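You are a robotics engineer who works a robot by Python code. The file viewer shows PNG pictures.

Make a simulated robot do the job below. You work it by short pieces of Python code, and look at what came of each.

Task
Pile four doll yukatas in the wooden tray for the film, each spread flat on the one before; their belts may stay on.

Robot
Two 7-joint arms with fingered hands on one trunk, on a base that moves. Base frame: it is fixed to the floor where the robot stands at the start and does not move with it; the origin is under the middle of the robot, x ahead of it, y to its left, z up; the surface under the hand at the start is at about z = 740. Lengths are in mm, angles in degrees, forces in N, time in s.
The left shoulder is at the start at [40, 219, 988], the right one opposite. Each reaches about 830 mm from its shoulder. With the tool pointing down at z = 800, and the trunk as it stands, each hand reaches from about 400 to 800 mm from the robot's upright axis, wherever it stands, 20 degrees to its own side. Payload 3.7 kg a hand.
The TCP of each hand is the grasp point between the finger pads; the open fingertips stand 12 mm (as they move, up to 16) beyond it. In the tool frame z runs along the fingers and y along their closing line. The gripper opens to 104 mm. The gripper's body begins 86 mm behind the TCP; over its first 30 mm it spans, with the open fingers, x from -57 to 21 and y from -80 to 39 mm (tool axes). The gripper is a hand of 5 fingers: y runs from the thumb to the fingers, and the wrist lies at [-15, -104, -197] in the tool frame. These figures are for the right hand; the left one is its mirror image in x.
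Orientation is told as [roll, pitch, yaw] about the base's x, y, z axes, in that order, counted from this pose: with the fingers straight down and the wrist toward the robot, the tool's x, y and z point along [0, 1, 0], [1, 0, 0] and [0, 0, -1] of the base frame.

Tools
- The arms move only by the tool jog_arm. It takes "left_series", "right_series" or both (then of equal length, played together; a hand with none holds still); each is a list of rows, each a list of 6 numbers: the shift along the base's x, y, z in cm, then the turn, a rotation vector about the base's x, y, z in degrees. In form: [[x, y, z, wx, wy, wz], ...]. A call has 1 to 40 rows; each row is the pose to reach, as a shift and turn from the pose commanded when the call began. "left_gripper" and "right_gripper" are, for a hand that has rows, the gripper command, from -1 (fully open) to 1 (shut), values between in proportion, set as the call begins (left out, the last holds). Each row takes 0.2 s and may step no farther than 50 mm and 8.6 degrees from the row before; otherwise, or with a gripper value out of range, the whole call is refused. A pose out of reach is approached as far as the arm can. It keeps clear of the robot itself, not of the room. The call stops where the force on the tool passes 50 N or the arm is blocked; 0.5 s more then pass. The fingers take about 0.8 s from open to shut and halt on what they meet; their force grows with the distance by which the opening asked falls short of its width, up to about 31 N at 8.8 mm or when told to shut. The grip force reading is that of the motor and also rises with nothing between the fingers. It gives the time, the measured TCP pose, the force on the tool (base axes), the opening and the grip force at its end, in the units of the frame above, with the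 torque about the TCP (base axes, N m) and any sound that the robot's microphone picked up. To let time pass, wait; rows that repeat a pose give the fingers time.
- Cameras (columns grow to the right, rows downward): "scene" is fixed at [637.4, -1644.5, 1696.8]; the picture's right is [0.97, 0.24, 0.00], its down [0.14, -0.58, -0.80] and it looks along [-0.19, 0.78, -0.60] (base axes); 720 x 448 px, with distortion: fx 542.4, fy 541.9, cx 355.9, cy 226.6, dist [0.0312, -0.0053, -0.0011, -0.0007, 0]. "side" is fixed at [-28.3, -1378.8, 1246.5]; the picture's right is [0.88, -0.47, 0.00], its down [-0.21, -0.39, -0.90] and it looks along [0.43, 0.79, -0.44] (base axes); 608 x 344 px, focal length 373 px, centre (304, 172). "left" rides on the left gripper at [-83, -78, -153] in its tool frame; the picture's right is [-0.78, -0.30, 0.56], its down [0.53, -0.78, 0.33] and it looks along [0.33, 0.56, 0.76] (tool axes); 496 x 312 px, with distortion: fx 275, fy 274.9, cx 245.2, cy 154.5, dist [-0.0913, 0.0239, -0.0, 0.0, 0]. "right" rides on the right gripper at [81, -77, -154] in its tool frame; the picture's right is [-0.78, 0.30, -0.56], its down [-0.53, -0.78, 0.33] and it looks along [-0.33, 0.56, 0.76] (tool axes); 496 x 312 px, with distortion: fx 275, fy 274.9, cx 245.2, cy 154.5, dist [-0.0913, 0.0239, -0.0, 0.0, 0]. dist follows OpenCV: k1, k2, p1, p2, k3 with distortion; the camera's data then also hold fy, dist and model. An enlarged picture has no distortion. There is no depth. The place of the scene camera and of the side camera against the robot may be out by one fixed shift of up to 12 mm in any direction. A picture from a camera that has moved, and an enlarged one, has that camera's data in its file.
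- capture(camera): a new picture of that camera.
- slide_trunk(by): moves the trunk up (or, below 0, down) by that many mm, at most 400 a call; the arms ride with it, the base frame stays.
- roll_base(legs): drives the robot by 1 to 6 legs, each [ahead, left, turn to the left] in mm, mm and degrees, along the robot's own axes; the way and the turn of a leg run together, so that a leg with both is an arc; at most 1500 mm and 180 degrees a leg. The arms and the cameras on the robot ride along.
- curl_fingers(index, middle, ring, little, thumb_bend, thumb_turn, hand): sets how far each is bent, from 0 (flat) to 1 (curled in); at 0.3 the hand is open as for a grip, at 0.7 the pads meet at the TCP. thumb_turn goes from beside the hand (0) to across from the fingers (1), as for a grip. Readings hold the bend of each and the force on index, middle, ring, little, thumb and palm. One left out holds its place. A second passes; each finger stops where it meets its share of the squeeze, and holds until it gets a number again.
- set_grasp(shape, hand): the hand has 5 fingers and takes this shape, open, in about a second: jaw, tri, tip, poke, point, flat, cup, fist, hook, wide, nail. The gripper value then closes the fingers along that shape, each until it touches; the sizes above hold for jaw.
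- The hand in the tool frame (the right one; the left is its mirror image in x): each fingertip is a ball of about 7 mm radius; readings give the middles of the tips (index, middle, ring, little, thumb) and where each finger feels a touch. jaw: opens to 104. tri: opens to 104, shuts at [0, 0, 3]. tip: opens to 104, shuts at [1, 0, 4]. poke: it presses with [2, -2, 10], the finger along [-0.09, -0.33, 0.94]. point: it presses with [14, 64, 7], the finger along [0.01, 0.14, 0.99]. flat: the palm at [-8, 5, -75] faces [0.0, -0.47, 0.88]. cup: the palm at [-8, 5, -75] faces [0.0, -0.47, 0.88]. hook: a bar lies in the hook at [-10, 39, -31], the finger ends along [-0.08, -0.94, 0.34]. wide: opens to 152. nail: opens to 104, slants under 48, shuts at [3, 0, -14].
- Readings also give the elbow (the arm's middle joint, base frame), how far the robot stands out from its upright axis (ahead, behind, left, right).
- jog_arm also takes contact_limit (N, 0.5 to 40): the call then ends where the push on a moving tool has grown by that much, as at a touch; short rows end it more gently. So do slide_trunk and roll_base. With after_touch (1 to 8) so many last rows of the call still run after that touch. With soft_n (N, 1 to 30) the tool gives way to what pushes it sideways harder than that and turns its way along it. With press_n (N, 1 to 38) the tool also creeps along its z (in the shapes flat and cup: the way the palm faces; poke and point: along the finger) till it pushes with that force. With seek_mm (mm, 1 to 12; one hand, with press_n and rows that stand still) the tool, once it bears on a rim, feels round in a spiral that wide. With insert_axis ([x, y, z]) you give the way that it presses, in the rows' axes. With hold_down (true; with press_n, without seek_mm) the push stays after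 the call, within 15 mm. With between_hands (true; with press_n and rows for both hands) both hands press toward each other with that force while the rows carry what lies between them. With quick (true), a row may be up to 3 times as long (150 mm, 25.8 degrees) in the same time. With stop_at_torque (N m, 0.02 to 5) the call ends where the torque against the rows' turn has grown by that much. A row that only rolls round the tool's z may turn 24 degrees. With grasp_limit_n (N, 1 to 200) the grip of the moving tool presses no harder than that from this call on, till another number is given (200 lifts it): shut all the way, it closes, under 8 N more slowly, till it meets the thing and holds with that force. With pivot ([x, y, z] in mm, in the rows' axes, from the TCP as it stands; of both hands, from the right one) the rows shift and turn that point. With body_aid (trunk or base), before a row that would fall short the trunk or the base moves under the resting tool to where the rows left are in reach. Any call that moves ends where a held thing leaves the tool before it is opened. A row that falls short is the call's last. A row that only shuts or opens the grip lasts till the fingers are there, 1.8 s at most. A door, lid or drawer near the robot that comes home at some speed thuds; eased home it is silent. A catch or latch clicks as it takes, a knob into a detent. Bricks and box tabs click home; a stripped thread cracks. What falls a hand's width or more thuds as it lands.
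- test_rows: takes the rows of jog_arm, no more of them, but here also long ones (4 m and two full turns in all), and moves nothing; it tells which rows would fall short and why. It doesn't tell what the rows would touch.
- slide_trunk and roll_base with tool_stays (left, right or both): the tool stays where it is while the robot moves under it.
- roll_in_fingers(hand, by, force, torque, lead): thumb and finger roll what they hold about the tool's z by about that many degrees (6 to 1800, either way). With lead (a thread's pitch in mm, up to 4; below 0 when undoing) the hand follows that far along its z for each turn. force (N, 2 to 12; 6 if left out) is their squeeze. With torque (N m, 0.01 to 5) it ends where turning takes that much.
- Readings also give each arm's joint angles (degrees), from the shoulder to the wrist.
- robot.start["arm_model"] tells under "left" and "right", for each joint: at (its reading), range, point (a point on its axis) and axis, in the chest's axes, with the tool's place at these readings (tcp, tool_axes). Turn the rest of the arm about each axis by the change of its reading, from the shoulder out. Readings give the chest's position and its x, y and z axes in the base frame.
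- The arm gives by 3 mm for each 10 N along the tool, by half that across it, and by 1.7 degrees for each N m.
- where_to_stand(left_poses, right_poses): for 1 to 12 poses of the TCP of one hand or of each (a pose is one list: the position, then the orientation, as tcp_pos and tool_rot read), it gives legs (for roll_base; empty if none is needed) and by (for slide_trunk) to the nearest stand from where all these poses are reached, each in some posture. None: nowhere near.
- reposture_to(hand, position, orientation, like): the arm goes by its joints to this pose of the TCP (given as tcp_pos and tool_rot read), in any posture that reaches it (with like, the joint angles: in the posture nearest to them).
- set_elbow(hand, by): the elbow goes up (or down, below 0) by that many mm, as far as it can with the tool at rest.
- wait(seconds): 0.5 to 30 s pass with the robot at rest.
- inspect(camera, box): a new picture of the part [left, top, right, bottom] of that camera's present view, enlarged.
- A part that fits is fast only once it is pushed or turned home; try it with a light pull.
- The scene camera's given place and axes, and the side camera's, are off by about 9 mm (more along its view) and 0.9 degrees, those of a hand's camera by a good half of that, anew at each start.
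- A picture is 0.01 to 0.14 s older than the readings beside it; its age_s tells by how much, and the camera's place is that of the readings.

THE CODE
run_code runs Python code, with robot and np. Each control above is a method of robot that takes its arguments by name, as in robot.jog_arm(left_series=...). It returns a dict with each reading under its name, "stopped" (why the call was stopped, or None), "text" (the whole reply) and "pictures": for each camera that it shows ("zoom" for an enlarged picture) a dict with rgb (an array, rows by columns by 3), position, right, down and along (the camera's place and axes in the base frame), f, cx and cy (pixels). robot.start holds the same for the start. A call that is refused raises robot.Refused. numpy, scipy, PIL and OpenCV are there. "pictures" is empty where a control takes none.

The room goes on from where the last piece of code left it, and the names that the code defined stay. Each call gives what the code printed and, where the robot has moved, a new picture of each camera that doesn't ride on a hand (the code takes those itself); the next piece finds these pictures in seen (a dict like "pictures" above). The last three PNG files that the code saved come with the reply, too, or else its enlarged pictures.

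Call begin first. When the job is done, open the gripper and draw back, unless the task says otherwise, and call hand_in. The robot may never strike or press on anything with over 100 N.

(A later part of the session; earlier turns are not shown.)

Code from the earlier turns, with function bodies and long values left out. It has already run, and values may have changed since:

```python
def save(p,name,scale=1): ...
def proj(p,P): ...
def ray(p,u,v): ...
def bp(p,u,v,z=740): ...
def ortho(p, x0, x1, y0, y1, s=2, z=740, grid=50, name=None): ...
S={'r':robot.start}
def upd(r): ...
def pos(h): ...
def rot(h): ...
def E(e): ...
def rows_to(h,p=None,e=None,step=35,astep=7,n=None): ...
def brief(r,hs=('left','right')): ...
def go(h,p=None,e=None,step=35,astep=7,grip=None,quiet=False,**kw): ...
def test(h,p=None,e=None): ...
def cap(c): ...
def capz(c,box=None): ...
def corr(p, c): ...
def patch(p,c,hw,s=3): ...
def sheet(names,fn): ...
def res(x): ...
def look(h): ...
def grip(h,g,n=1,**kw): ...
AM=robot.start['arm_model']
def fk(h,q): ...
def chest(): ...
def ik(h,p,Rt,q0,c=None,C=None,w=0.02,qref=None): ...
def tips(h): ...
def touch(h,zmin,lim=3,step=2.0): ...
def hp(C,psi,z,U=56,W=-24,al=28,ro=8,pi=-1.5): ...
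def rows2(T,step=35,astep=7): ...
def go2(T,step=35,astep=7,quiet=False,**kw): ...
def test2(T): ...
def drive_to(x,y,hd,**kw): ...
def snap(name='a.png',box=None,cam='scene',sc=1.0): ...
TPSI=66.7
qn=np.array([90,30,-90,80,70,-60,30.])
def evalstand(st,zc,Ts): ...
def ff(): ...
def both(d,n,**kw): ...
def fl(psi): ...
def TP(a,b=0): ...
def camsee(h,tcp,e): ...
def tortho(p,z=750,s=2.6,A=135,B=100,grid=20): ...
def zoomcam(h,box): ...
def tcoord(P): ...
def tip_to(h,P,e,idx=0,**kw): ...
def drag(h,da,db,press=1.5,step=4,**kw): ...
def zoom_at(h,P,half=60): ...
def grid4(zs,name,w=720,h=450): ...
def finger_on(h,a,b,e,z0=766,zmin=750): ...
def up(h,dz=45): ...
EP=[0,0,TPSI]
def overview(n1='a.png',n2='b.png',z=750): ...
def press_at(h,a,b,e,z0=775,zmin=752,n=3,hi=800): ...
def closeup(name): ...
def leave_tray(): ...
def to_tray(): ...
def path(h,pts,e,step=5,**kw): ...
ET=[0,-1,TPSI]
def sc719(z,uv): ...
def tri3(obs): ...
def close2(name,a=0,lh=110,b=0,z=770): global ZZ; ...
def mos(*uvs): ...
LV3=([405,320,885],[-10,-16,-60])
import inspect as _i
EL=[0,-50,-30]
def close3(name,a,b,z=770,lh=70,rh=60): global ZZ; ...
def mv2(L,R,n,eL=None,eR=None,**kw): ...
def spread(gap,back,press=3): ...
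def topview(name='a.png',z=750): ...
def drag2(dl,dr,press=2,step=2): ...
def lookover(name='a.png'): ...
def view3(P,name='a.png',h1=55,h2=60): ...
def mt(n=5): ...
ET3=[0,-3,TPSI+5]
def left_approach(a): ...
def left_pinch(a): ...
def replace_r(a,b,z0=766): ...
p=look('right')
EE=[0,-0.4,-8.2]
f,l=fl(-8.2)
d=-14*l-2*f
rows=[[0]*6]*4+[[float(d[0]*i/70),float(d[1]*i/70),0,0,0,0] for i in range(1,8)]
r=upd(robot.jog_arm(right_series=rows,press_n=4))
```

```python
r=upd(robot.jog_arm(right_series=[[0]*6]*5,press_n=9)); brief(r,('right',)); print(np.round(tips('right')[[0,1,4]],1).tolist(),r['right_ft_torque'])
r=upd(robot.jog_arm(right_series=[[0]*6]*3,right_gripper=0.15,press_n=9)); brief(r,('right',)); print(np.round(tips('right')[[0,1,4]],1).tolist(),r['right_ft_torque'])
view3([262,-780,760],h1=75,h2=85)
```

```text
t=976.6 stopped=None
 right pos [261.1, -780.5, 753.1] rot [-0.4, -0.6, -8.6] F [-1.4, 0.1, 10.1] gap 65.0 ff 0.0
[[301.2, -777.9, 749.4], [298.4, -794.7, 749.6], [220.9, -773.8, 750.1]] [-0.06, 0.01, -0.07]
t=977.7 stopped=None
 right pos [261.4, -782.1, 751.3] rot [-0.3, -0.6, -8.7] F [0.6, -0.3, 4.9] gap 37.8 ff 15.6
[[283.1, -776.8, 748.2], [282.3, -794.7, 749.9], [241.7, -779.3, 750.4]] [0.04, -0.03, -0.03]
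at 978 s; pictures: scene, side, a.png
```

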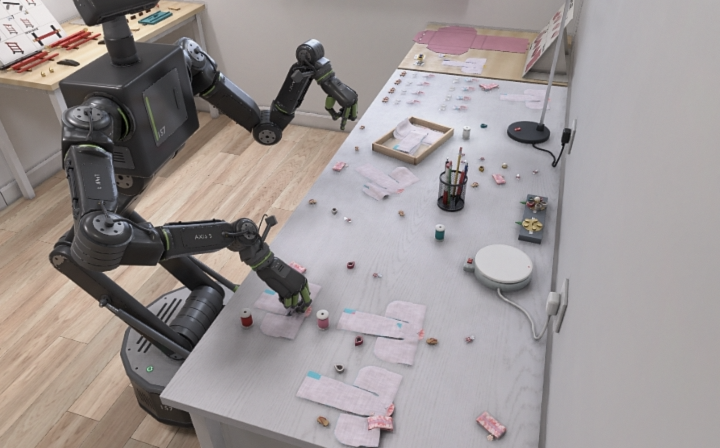

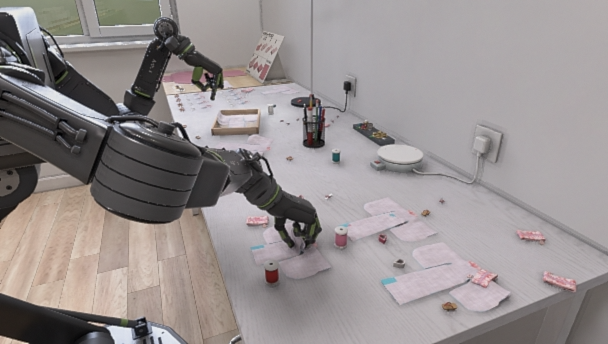

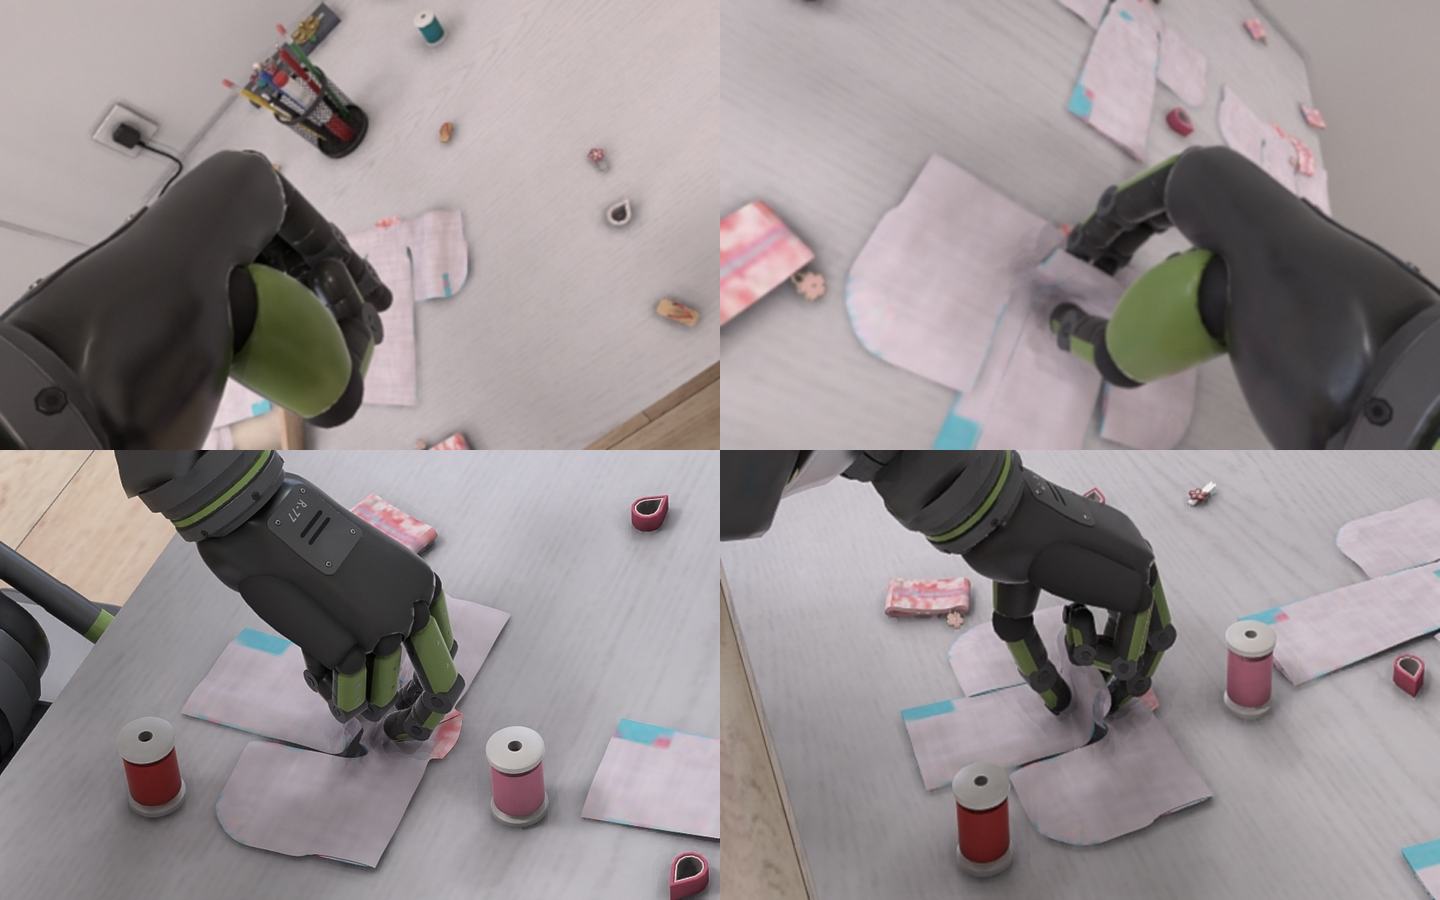

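```python
d=6*f
r=upd(robot.jog_arm(right_series=[[float(d[0]/10*i/2),float(d[1]/10*i/2),0,0,0,0] for i in (1,2,2,2)],right_gripper=1,press_n=2,grasp_limit_n=8)); brief(r,('right',)); print(np.round(tips('right')[[0,1,4]],1).tolist())
r=go('right',pos('right')+np.r_[5*f,30],None,step=3); print(np.round(tips('right')[[0,1,4]],1).tolist())
view3([262,-780,770],h1=75,h2=85)
```

```text
t=979.7 stopped=None
 right pos [266.8, -783.2, 752.3] rot [-0.3, -0.8, -8.6] F [-0.5, 0.3, 3.6] gap 9.0 ff 8.0
[[275.0, -776.7, 750.0], [273.2, -793.3, 750.0], [259.0, -781.3, 751.6]]
t=982.2 stopped=None
 right pos [270.6, -783.1, 781.6] rot [-0.4, -0.5, -8.6] F [1.1, -0.2, -0.1] gap 8.1 ff 8.6
[[278.3, -776.3, 779.0], [276.1, -792.6, 779.3], [262.8, -781.2, 780.9]]
at 982 s; pictures: scene, side, a.png
```

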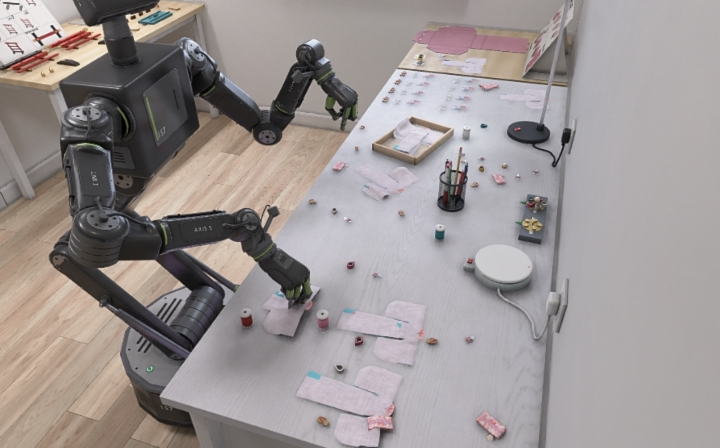

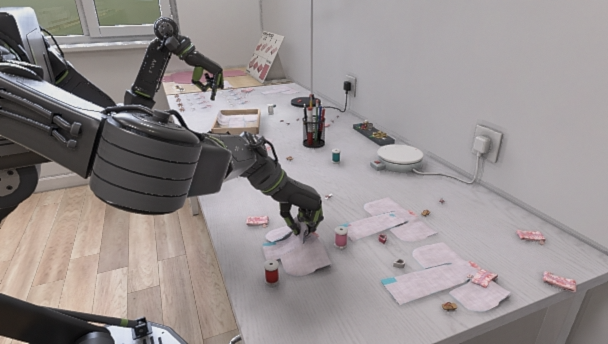

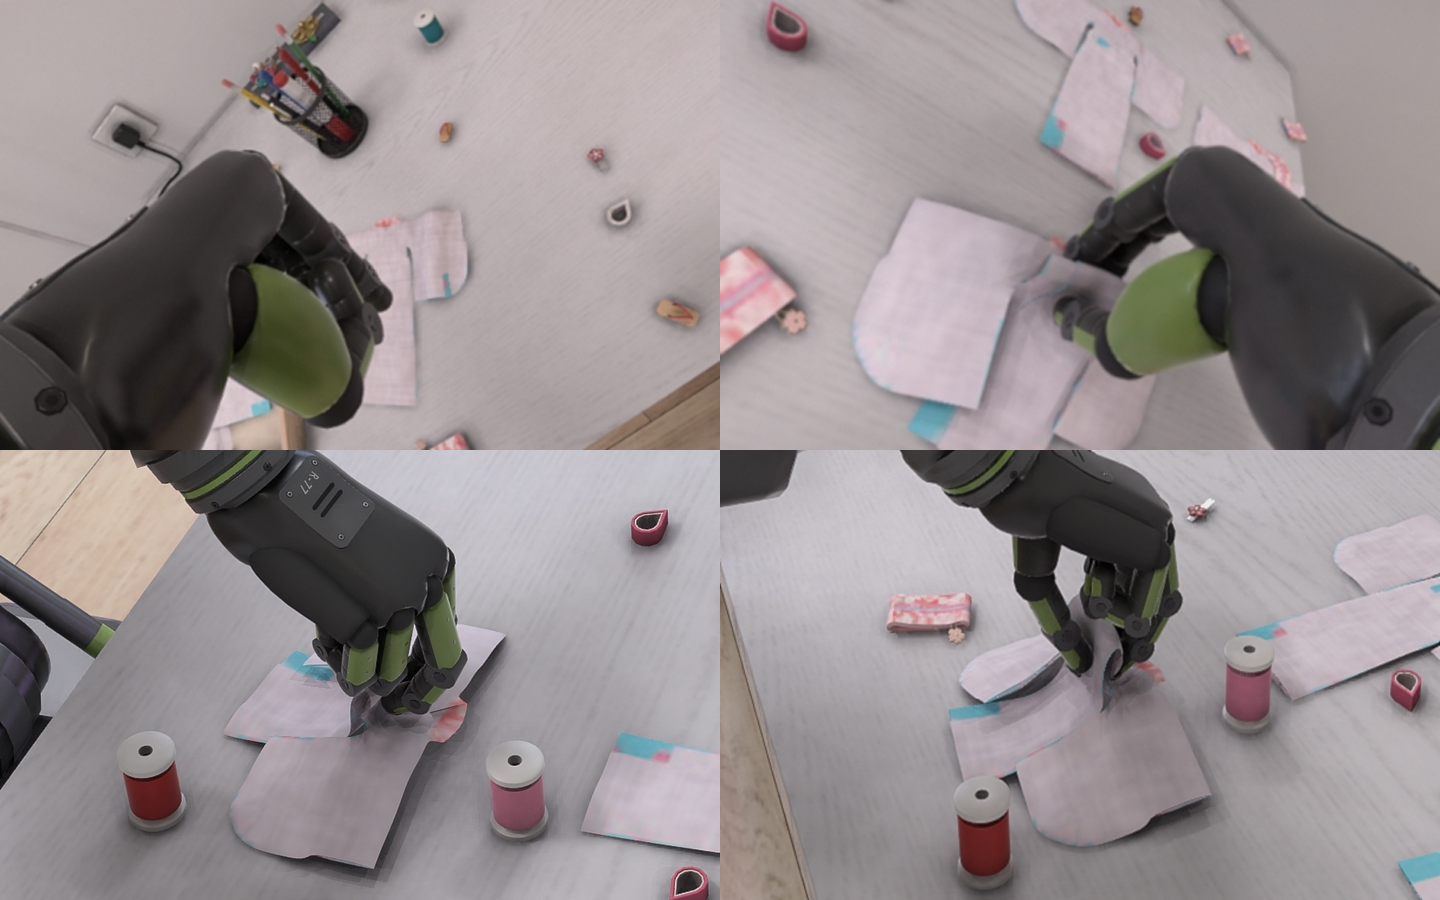

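```python
r=go('right',pos('right')+[0,0,85],None,step=6)
r=go('right',[268,-775,935],[0,-1,-5],step=12)
r=upd(robot.set_elbow(hand='left',by=250)); print(r['left_elbow'],r['left_joint angles'],r['stopped'])
view3([265,-775,870],h1=110,h2=130)
```

```text
t=985.6 stopped=None
 right pos [269.5, -782.5, 866.9] rot [-0.4, -0.6, -8.6] F [0.1, -0.5, 0.6] gap 8.1 ff 8.1
t=987.5 stopped=None
 right pos [270.6, -777.6, 933.6] rot [0.0, -0.8, -4.7] F [-0.3, -0.8, -0.6] gap 8.1 ff 7.5
[-12.1, -197.9, 899.9] [32.8, 18.3, 8.8, 117.0, -150.1, 114.4, 172.9] None
at 988 s; pictures: scene, side, a.png
```

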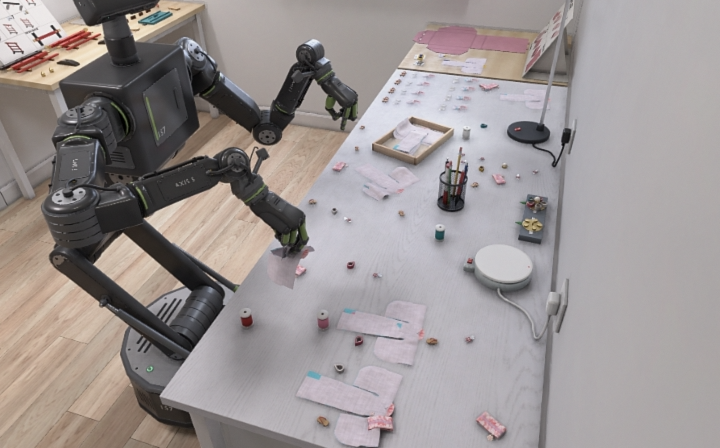

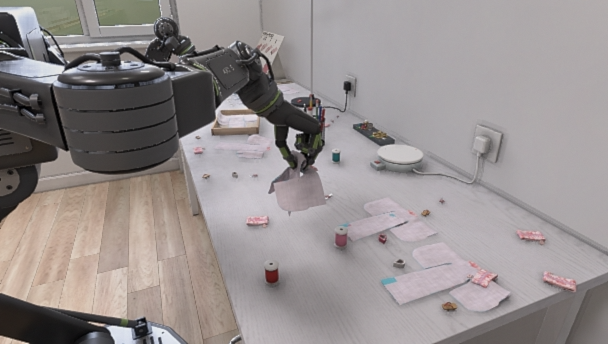

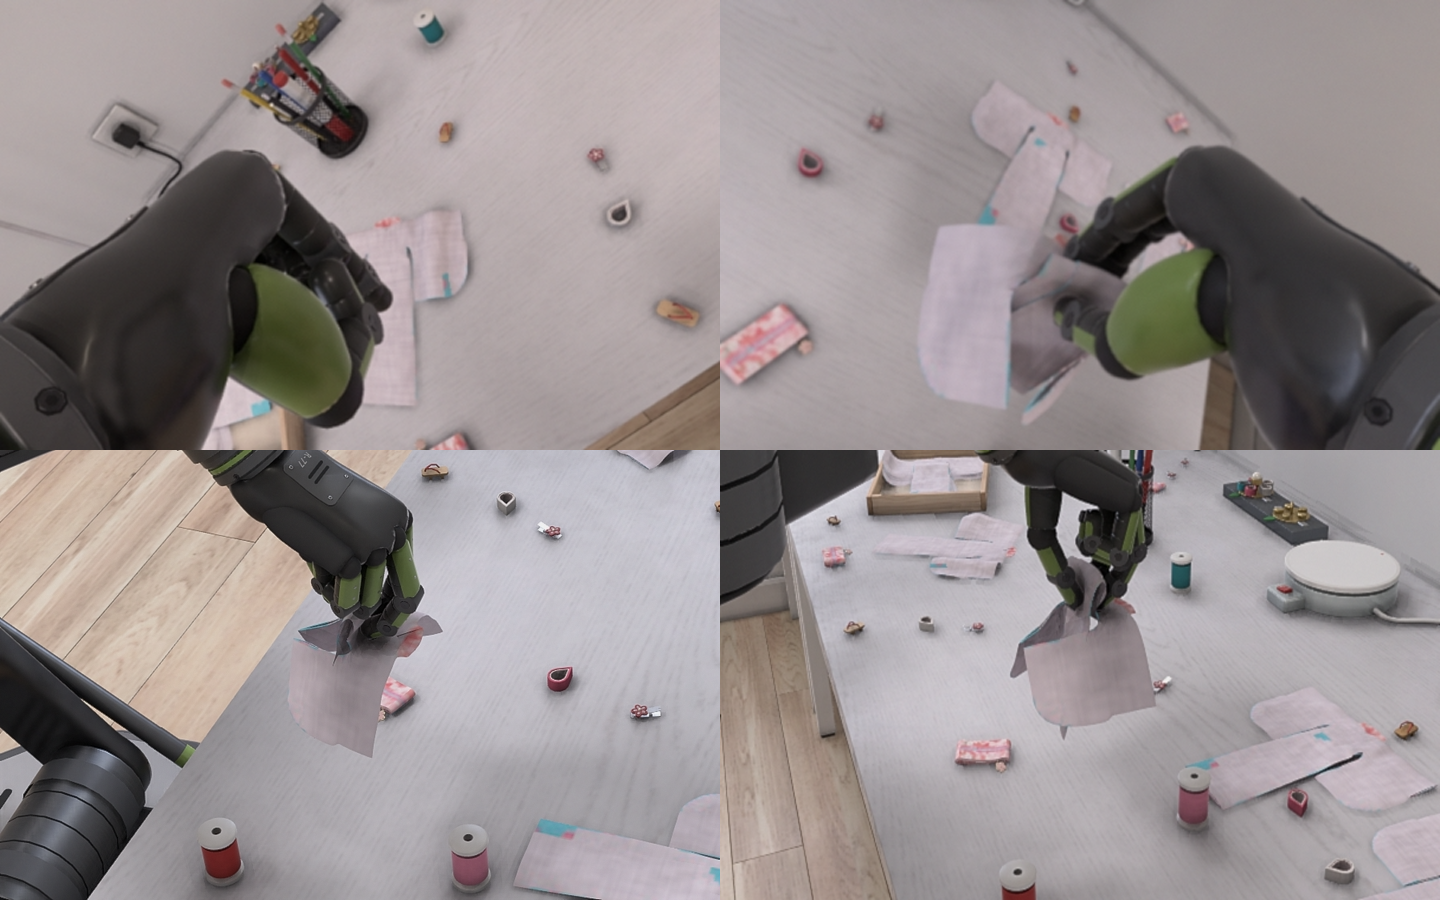

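```python
print(S['r']['right_joint angles'],S['r']['left_joint angles'])
for h in ('left','right'):
    m=robot.start['arm_model'][h]
    print(h, [ (j['range']) for j in (m['joints'] if 'joints' in m else m)] if isinstance(m,(list,dict)) else m)
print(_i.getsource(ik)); print(qn)
print(S['r']['chest position'])
```

```text
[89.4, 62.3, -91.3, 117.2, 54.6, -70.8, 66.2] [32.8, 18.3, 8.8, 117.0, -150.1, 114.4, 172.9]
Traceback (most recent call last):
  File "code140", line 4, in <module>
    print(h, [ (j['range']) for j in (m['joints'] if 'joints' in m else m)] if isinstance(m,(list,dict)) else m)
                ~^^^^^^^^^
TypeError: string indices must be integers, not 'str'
at 988 s; pictures: none, as the robot has not moved
```

```python
print(np.array(AM['left']['range']).tolist())
c,C=chest(); rng=np.random.default_rng(0); rg=np.array(AM['left']['range']); sols=[]
pL=pos('left'); RL=rot('left')
for q0 in [qn]+[rng.uniform(rg[:,0],rg[:,1]) for _ in range(25)]:
    q,e,m=ik('left',pL,RL,q0,w=0.003)
    if e<1.5 and m>10: sols.append((m,q,c+C@fk('left',q)[2][3]))
for m,q,el in sorted(sols,key=lambda s:-s[2][2])[:14]: print(round(m),np.round(q).tolist(),np.round(el).tolist())
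q,e,m=ik('left',pL,RL,qn); print('qn',np.round(q),e,m,np.round(c+C@fk('left',q)[2][3]))
```

```text
[[-66.0, 170.0], [-23.0, 147.0], [-147.0, 147.0], [2.0, 144.0], [-164.0, 164.0], [-115.0, 115.0], [-172.0, 172.0]]
27 [112.0, 71.0, -114.0, 117.0, -108.0, 53.0, -141.0] [-72.0, -5.0, 1178.0]
27 [108.0, 71.0, -110.0, 117.0, -109.0, 54.0, -142.0] [-72.0, -4.0, 1171.0]
27 [90.0, 72.0, -89.0, 117.0, 70.0, -60.0, 36.0] [-72.0, -2.0, 1141.0]
27 [86.0, 72.0, -84.0, 117.0, -111.0, 61.0, -145.0] [-72.0, -3.0, 1134.0]
27 [62.0, 69.0, -56.0, 117.0, 66.0, -69.0, 31.0] [-70.0, -8.0, 1092.0]
23 [61.0, 69.0, -54.0, 117.0, -114.0, 70.0, -149.0] [-70.0, -8.0, 1088.0]
13 [37.0, 53.0, -20.0, 117.0, -123.0, 88.0, -159.0] [-56.0, -48.0, 996.0]
20 [33.0, 45.0, -11.0, 117.0, 51.0, -95.0, 15.0] [-47.0, -78.0, 962.0]
qn [ 90.  72. -89. 117.  70. -60.  36.] 0.009566475610793405 26.746388118567722 [ -72.   -3. 1141.]
at 988 s; pictures: none, as the robot has not moved
```

```python
r=upd(robot.roll_base(legs=[[-80,0,0]])); brief(r)
pL=pos('left')
try:
    r=upd(robot.reposture_to(hand='left',position=[float(pL[0]),float(pL[1]),975.0],orientation=[0,0,-15],like=[90,72,-89,117,70,-60,36])); brief(r); print(r['left_joint angles'],r['left_elbow'])
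except robot.Refused as ex: print('refused',ex)
```

```text
t=990.0 stopped=None
 left pos [168.0, -234.0, 949.3] rot [0.3, 0.0, -14.6] F [-0.4, -0.8, 0.1] gap 0.1 ff 0.0
 right pos [193.0, -775.1, 934.3] rot [0.0, -0.8, -4.7] F [-0.7, 0.7, -0.8] gap 8.1 ff 7.9
t=995.7 stopped=None
 left pos [168.6, -233.1, 974.0] rot [0.0, 0.2, -15.2] F [-0.3, -0.2, 1.5] gap 0.1 ff 0.1
 right pos [192.6, -775.0, 933.6] rot [0.0, -0.8, -4.7] F [0.9, -0.6, 0.7] gap 8.1 ff 7.8
[80.6, 71.7, -72.7, 116.3, 72.6, -66.6, 31.4] [-150.2, -2.8, 1128.6]
at 996 s; pictures: scene, side
```

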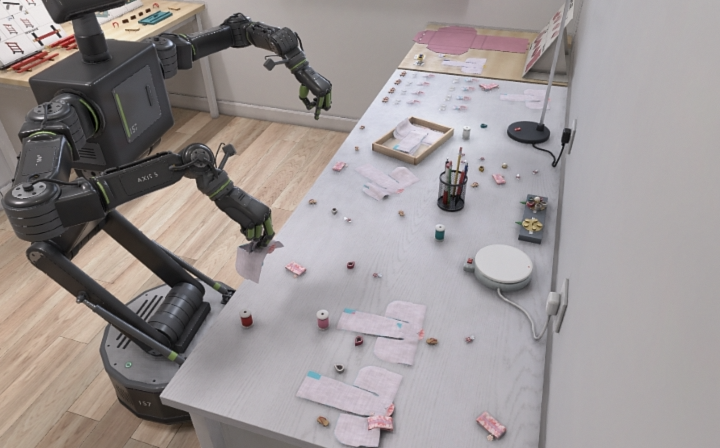

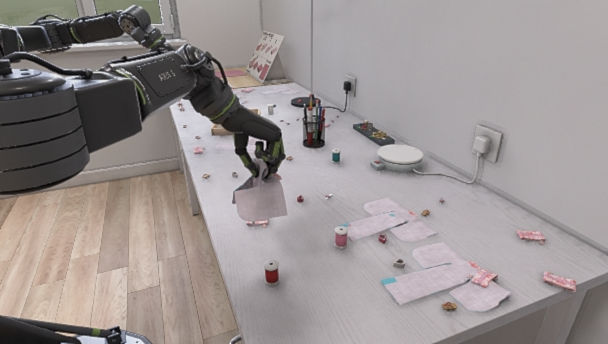

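```python
to_tray()
close2('a.png',-100,170,0,840)
```

```text
t=1002.3 stopped=None
 left pos [326.0, 85.3, 960.6] rot [-0.2, -0.2, -10.2] F [-0.6, 0.1, 0.2] gap 0.1 ff 0.1
 right pos [345.5, -254.8, 935.3] rot [-0.1, -1.0, 9.7] F [-0.1, -0.8, 0.0] gap 8.1 ff 8.5
[-132.9, -203.7, -0.1]
t=1004.9 stopped=None
 left pos [279.1, 336.1, 961.5] rot [-0.1, -0.1, 4.5] F [-0.1, 0.2, -0.1] gap 0.1 ff 0.1
 right pos [385.3, 10.6, 935.8] rot [-0.1, -1.2, 24.4] F [-0.7, -0.1, -0.1] gap 8.1 ff 8.0
[-83.1, -58.4, 14.8]
t=1008.7 stopped=None
 left pos [398.9, 288.7, 869.5] rot [-10.1, -22.3, -59.7] F [-0.5, -0.2, -0.7] gap 0.1 ff 0.0
 right pos [378.5, -3.8, 895.2] rot [0.0, -0.7, 66.4] F [-0.1, -0.2, -0.4] gap 8.0 ff 7.9
at 1010 s; pictures: scene, side, a.png
```

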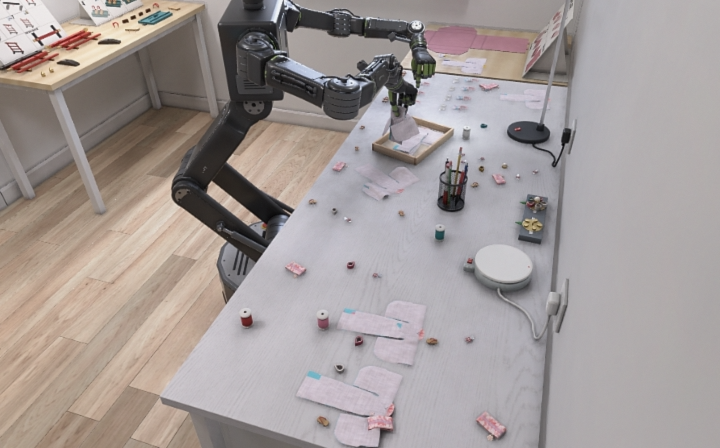

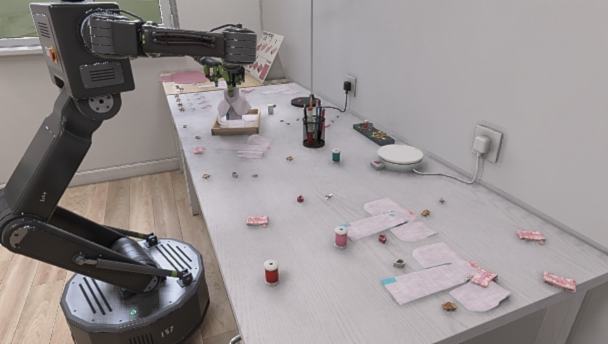

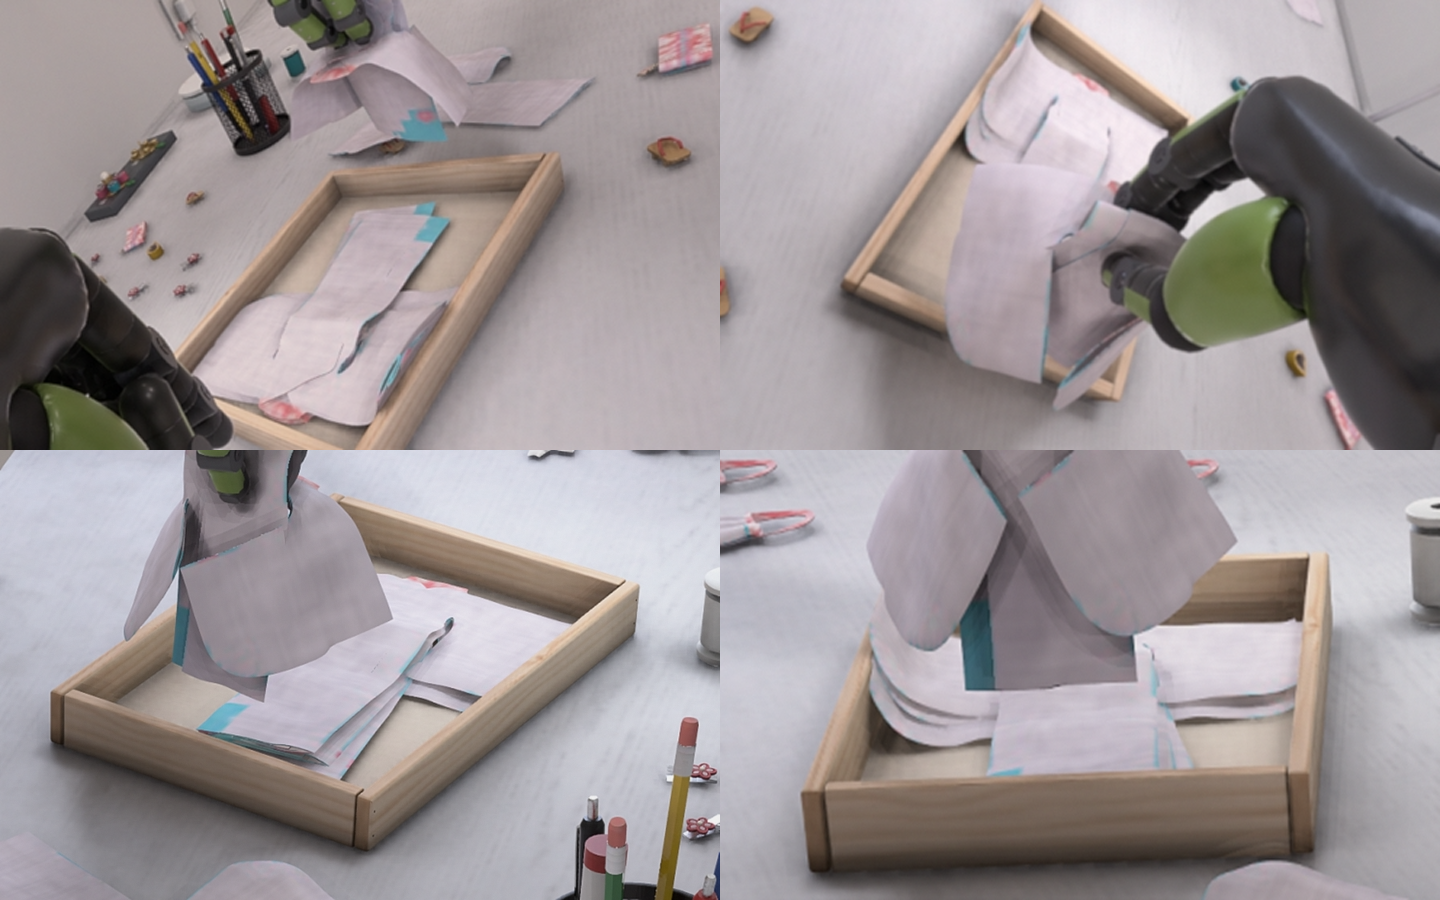

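```python
r=path('right',[[*TP(-140,0),885],[*TP(-140,0),850]],ET,step=6)
r=path('right',[[*TP(-134,0),835],[*TP(-133,0),818]],ET,step=3)
close2('b.png',-120,130,0,780)
r=path('right',[[*TP(-131,-8),808],[*TP(-131,-10),798],[*TP(-132,-10),787]],ET3,step=2.5)
close2('a.png',-120,130,0,770)
```

```text
t=1012.4 stopped=None
 right pos [360.0, -40.1, 851.0] rot [-0.1, -1.4, 66.7] F [0.2, -0.3, 0.0] gap 8.0 ff 7.8
 tray coords [-140.2    1.7  851. ]
t=1015.3 stopped=None
 right pos [364.7, -34.5, 817.3] rot [0.1, -0.6, 66.9] F [-0.2, 0.3, -0.8] gap 8.0 ff 8.2
 tray coords [-133.2   -0.4  817.3]
t=1019.4 stopped=None
 right pos [373.5, -36.3, 785.9] rot [0.3, -3.2, 71.5] F [0.4, -0.1, -0.8] gap 8.0 ff 8.2
 tray coords [-131.4   -9.2  785.9]
at 1019 s; pictures: scene, side, b.png, a.png
```

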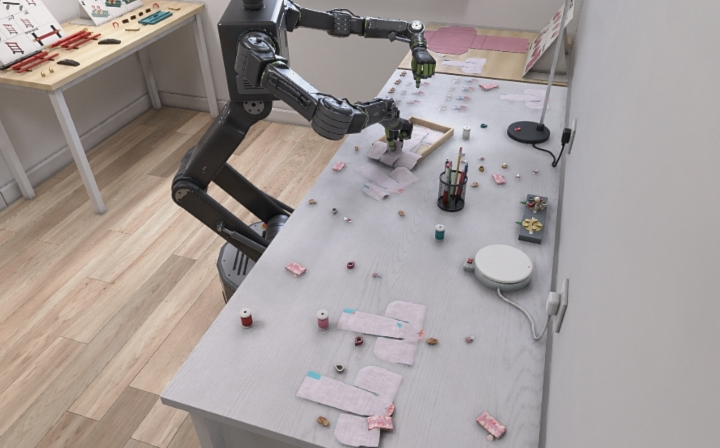

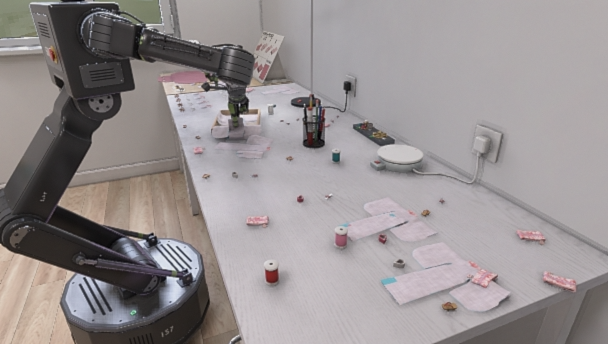

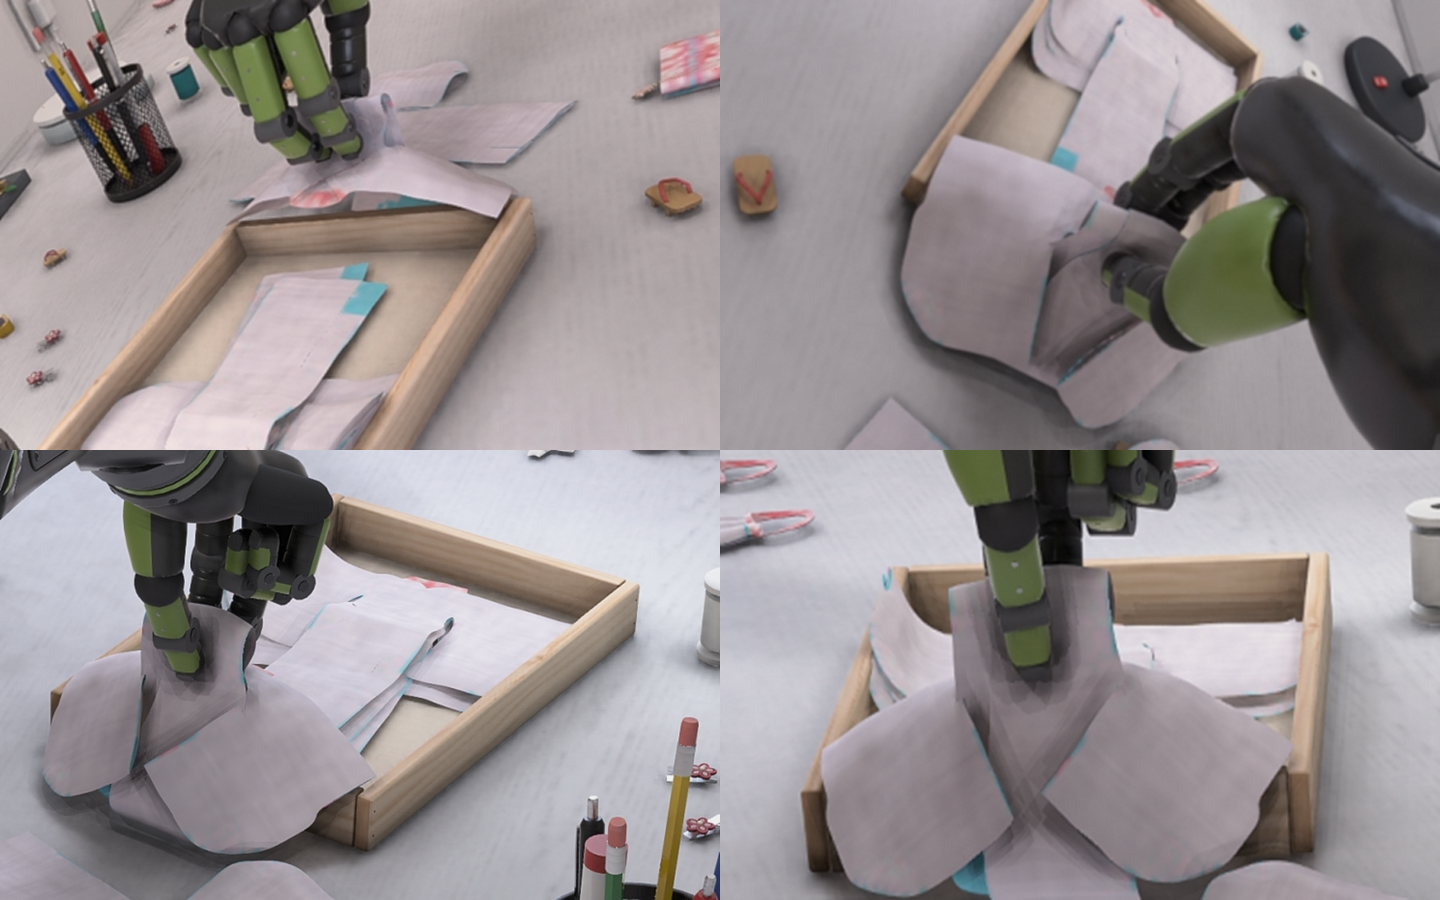

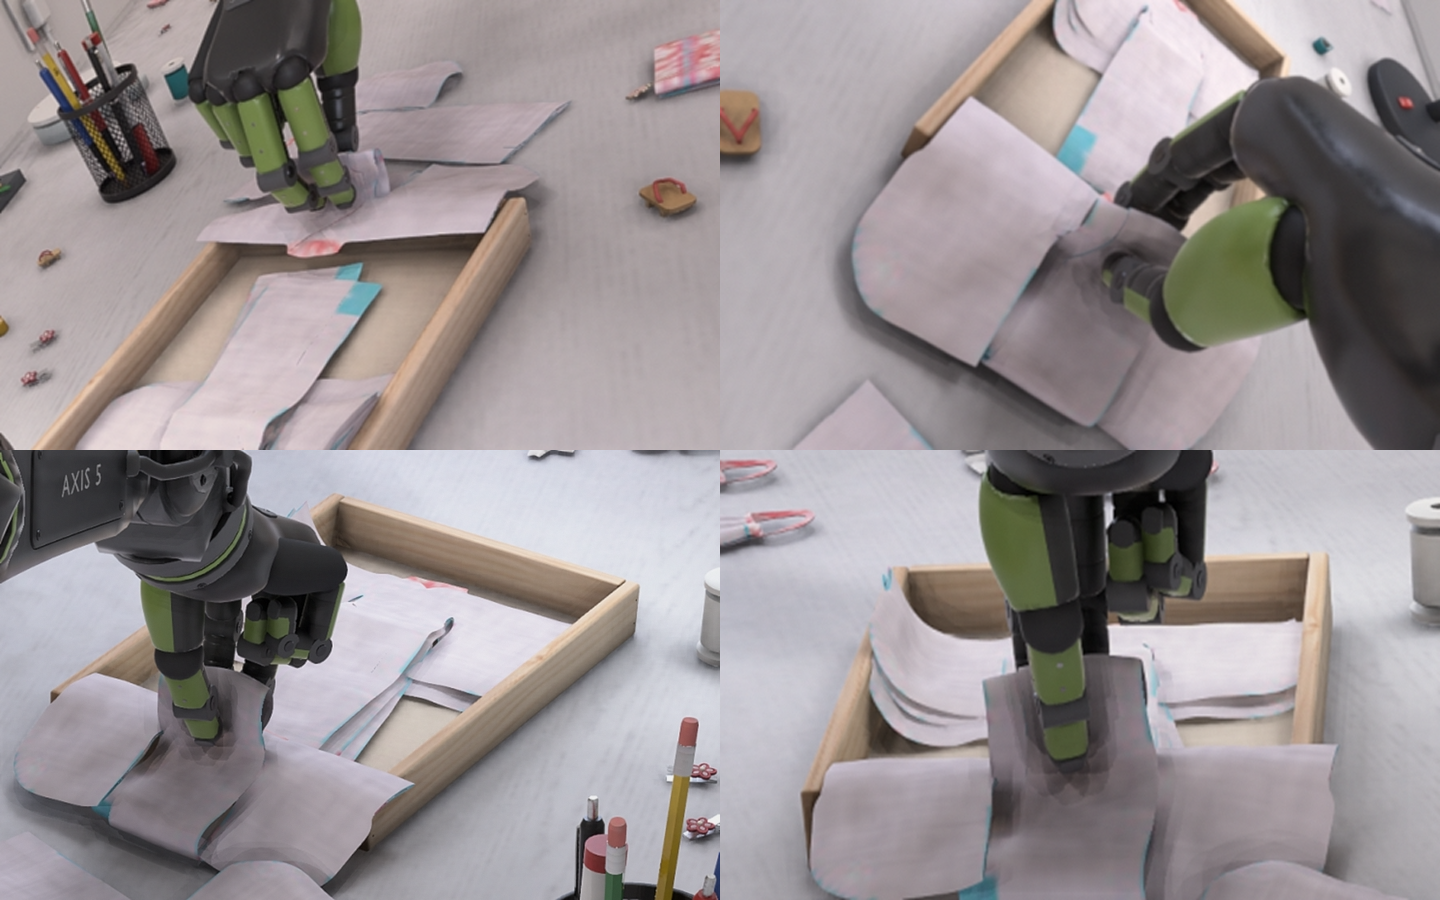

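```python
r=path('right',[[*TP(-130,-6),787],[*TP(-130,20),786.5]],ET3,step=2.5)
close2('a.png',-110,110,50,770)
```

```text
t=1022.3 stopped=None
 right pos [346.5, -25.0, 788.3] rot [-0.4, -2.9, 72.0] F [-0.4, -0.3, 0.0] gap 8.0 ff 8.1
 tray coords [-131.7   20.1  788.3]
at 1022 s; pictures: scene, side, a.png
```

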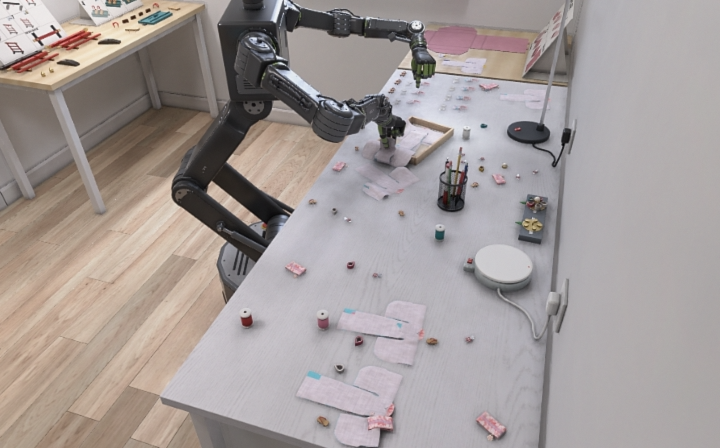

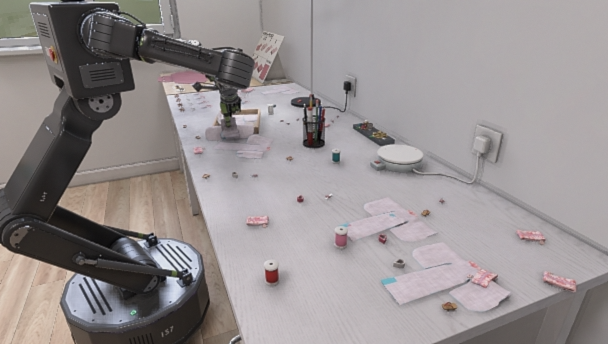

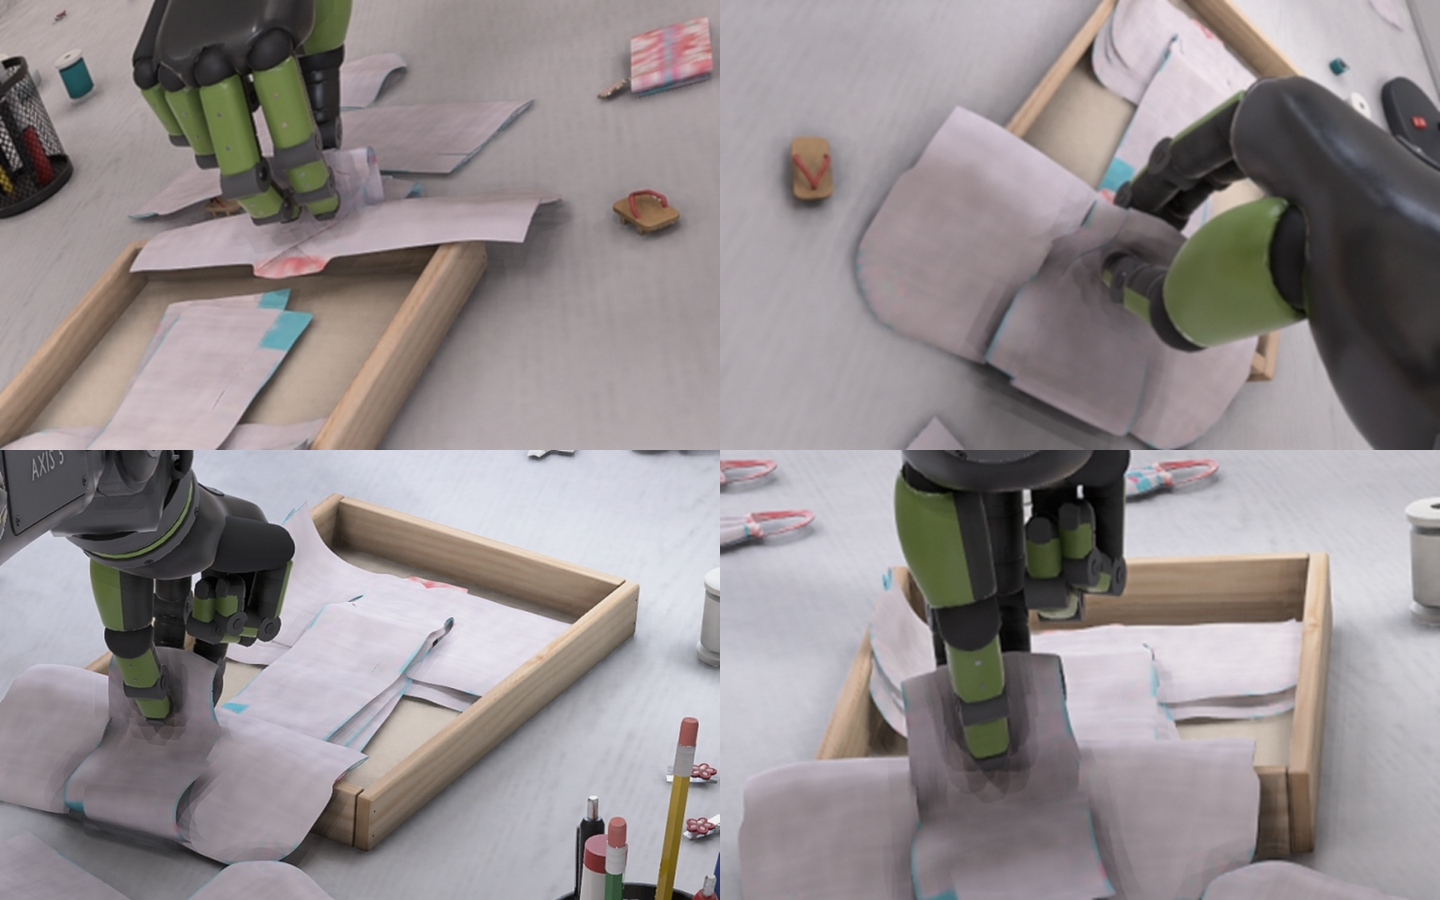

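```python
Lc=mos((524,242),(958,106)); print('Lc',Lc,'Rc',mos((130,271),(367,755),(1255,740)))
aL=float(Lc[0][0])-11
assert 105<Lc[0][1]<116 and Lc[0][2]>761
left_approach(aL)
close3('a.png',-110,105,770,90,90)
```

```text
Lc (array([-109.5,  110.3,  763.2]), [2.6, 2.1]) Rc (array([-96.3, -69. , 767.9]), [0.8, 0.8, 1.9])
t=1033.1 stopped=None
 left pos [261.7, 25.4, 769.1] rot [0.1, -50.0, -30.5] F [1.1, -0.6, -0.6] gap 28.0 ff 0.0
 tray coords [-118.9  117.9  769.1]
t=1035.1 stopped=None
 left pos [281.0, 15.8, 772.3] rot [0.2, -49.9, -29.8] F [-0.2, 0.5, 0.6] gap 28.0 ff 0.1
 tray coords [-120.1   96.4  772.3]
[[-122.5, 79.5, 786.5], [-118.5, 108.2, 753.0]]
at 1035 s; pictures: scene, side, a.png
```

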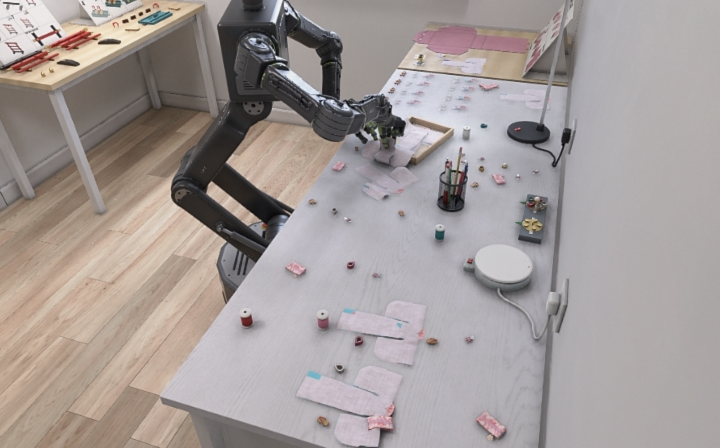

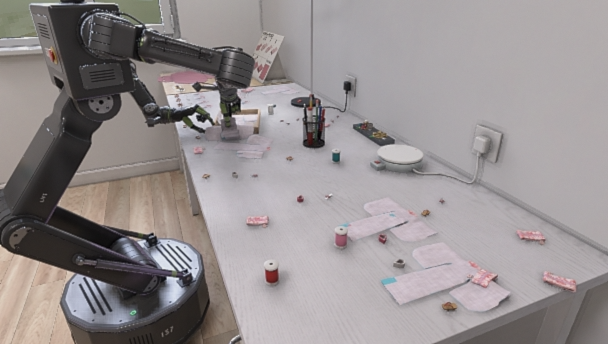

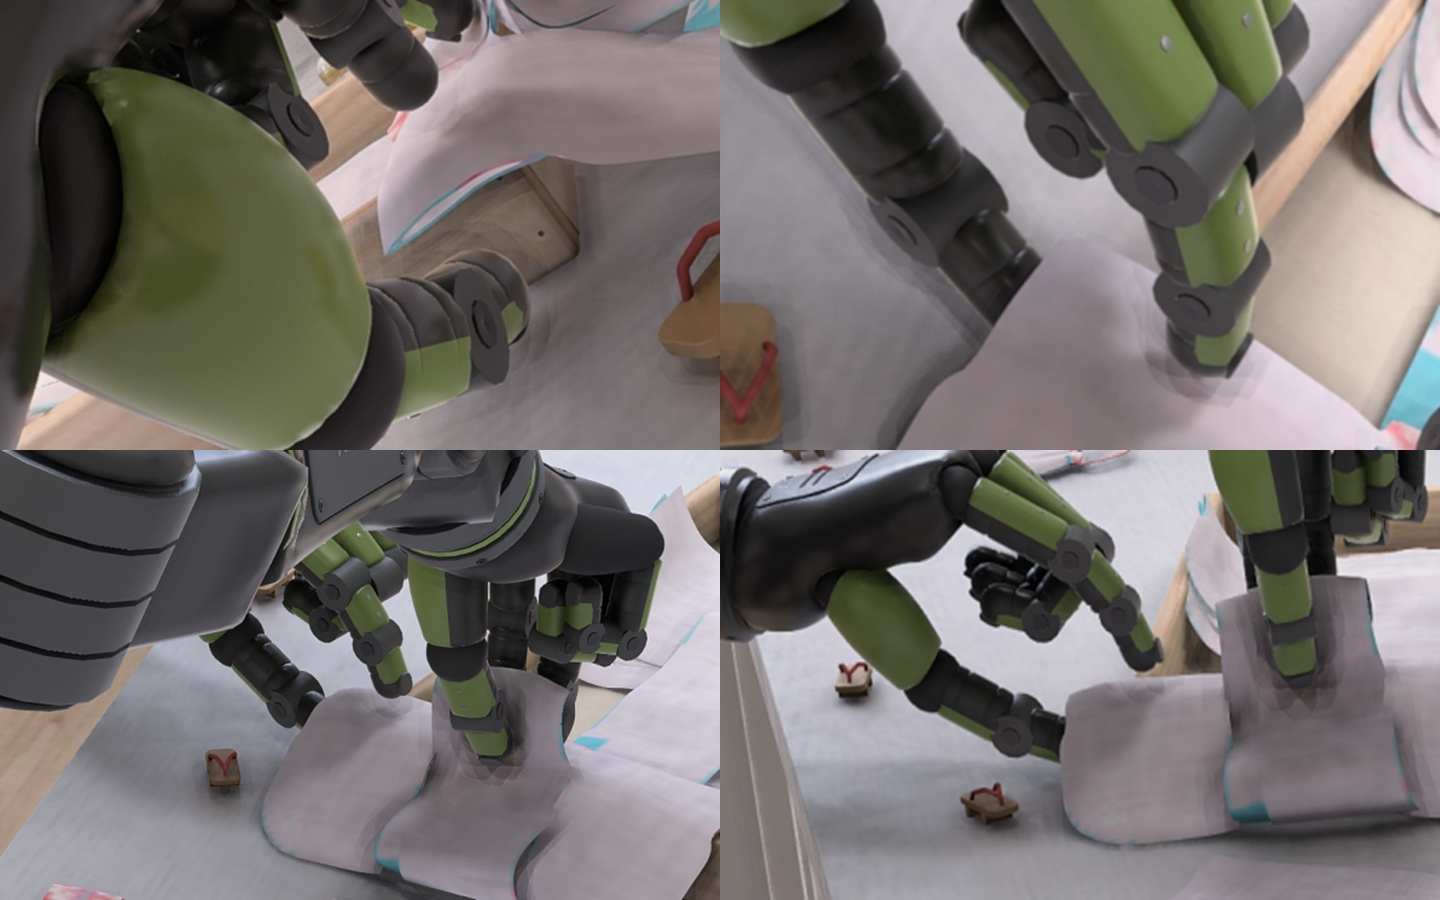

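```python
left_pinch(aL)
r=mv2((aL,95,793),None,5,EL)
r=mv2((aL+7,57,794),(-129,-18,787),12,EL,[0,-6,TPSI+2])
r=mv2((aL+43,57,794),(-94,-18,789),10,EL,[0,-8,TPSI+2])
close3('a.png',-100,0,775,200,200)
```

```text
t=1036.1 stopped=None
 left pos [284.8, 13.6, 774.5] rot [-0.5, -50.1, -29.7] F [0.9, 1.0, 0.3] gap 28.0 ff 0.1
 tray coords [-120.6   92.   774.5]
t=1037.4 stopped=None
 left pos [282.9, 14.4, 777.4] rot [-0.5, -50.1, -29.7] F [0.1, -0.1, -0.5] gap 15.1 ff 0.1
 tray coords [-120.6   94.1  777.4]
t=1038.7 stopped=None
 left pos [279.5, 17.9, 777.6] rot [0.5, -50.0, -30.6] F [0.6, -0.2, -0.3] gap 5.0 ff 2.9
 tray coords [-118.8   98.6  777.6]
t=1040.2 stopped=None
 left pos [280.8, 15.2, 780.8] rot [0.6, -50.0, -29.9] F [0.5, -0.3, 0.2] gap 2.8 ff 4.2
 tray coords [-120.7   96.3  780.8]
[[-1.7, 5.2, 4.2], [8.2, -2.5, -54.7], [25.3, -4.7, -62.5], [36.5, -5.7, -68.0], [-0.3, -9.5, 2.3]]
t=1041.7 stopped=None
 left pos [281.8, 14.0, 795.2] rot [-0.3, -49.7, -29.8] F [-0.5, 0.2, -0.2] gap 3.1 ff 4.3
 right pos [346.1, -25.3, 788.2] rot [-0.4, -2.9, 72.0] F [-0.4, -0.2, -0.1] gap 8.0 ff 7.7
 L [-121.4   94.9  795.2]  R [-132.1   20.3  788.2]
t=1044.6 stopped=None
 left pos [321.5, 5.3, 793.2] rot [0.1, -49.9, -30.2] F [0.0, -0.6, -0.7] gap 3.1 ff 4.2
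 right pos [384.8, -38.0, 784.8] rot [-0.1, -5.9, 68.6] F [0.3, 0.7, -0.3] gap 8.0 ff 7.6
 L [-113.7   55.   793.2]  R [-128.5  -20.3  784.8]
t=1047.2 stopped=None
 left pos [333.6, 40.6, 795.1] rot [-0.4, -50.3, -29.7] F [0.3, -0.1, 1.3] gap 3.1 ff 4.2
 right pos [394.7, -3.4, 789.7] rot [0.6, -8.1, 68.6] F [-0.4, 0.0, 0.4] gap 8.0 ff 8.3
 L [-76.5  57.8 795.1]  R [-92.8 -15.7 789.7]
at 1047 s; pictures: scene, side, a.png
```

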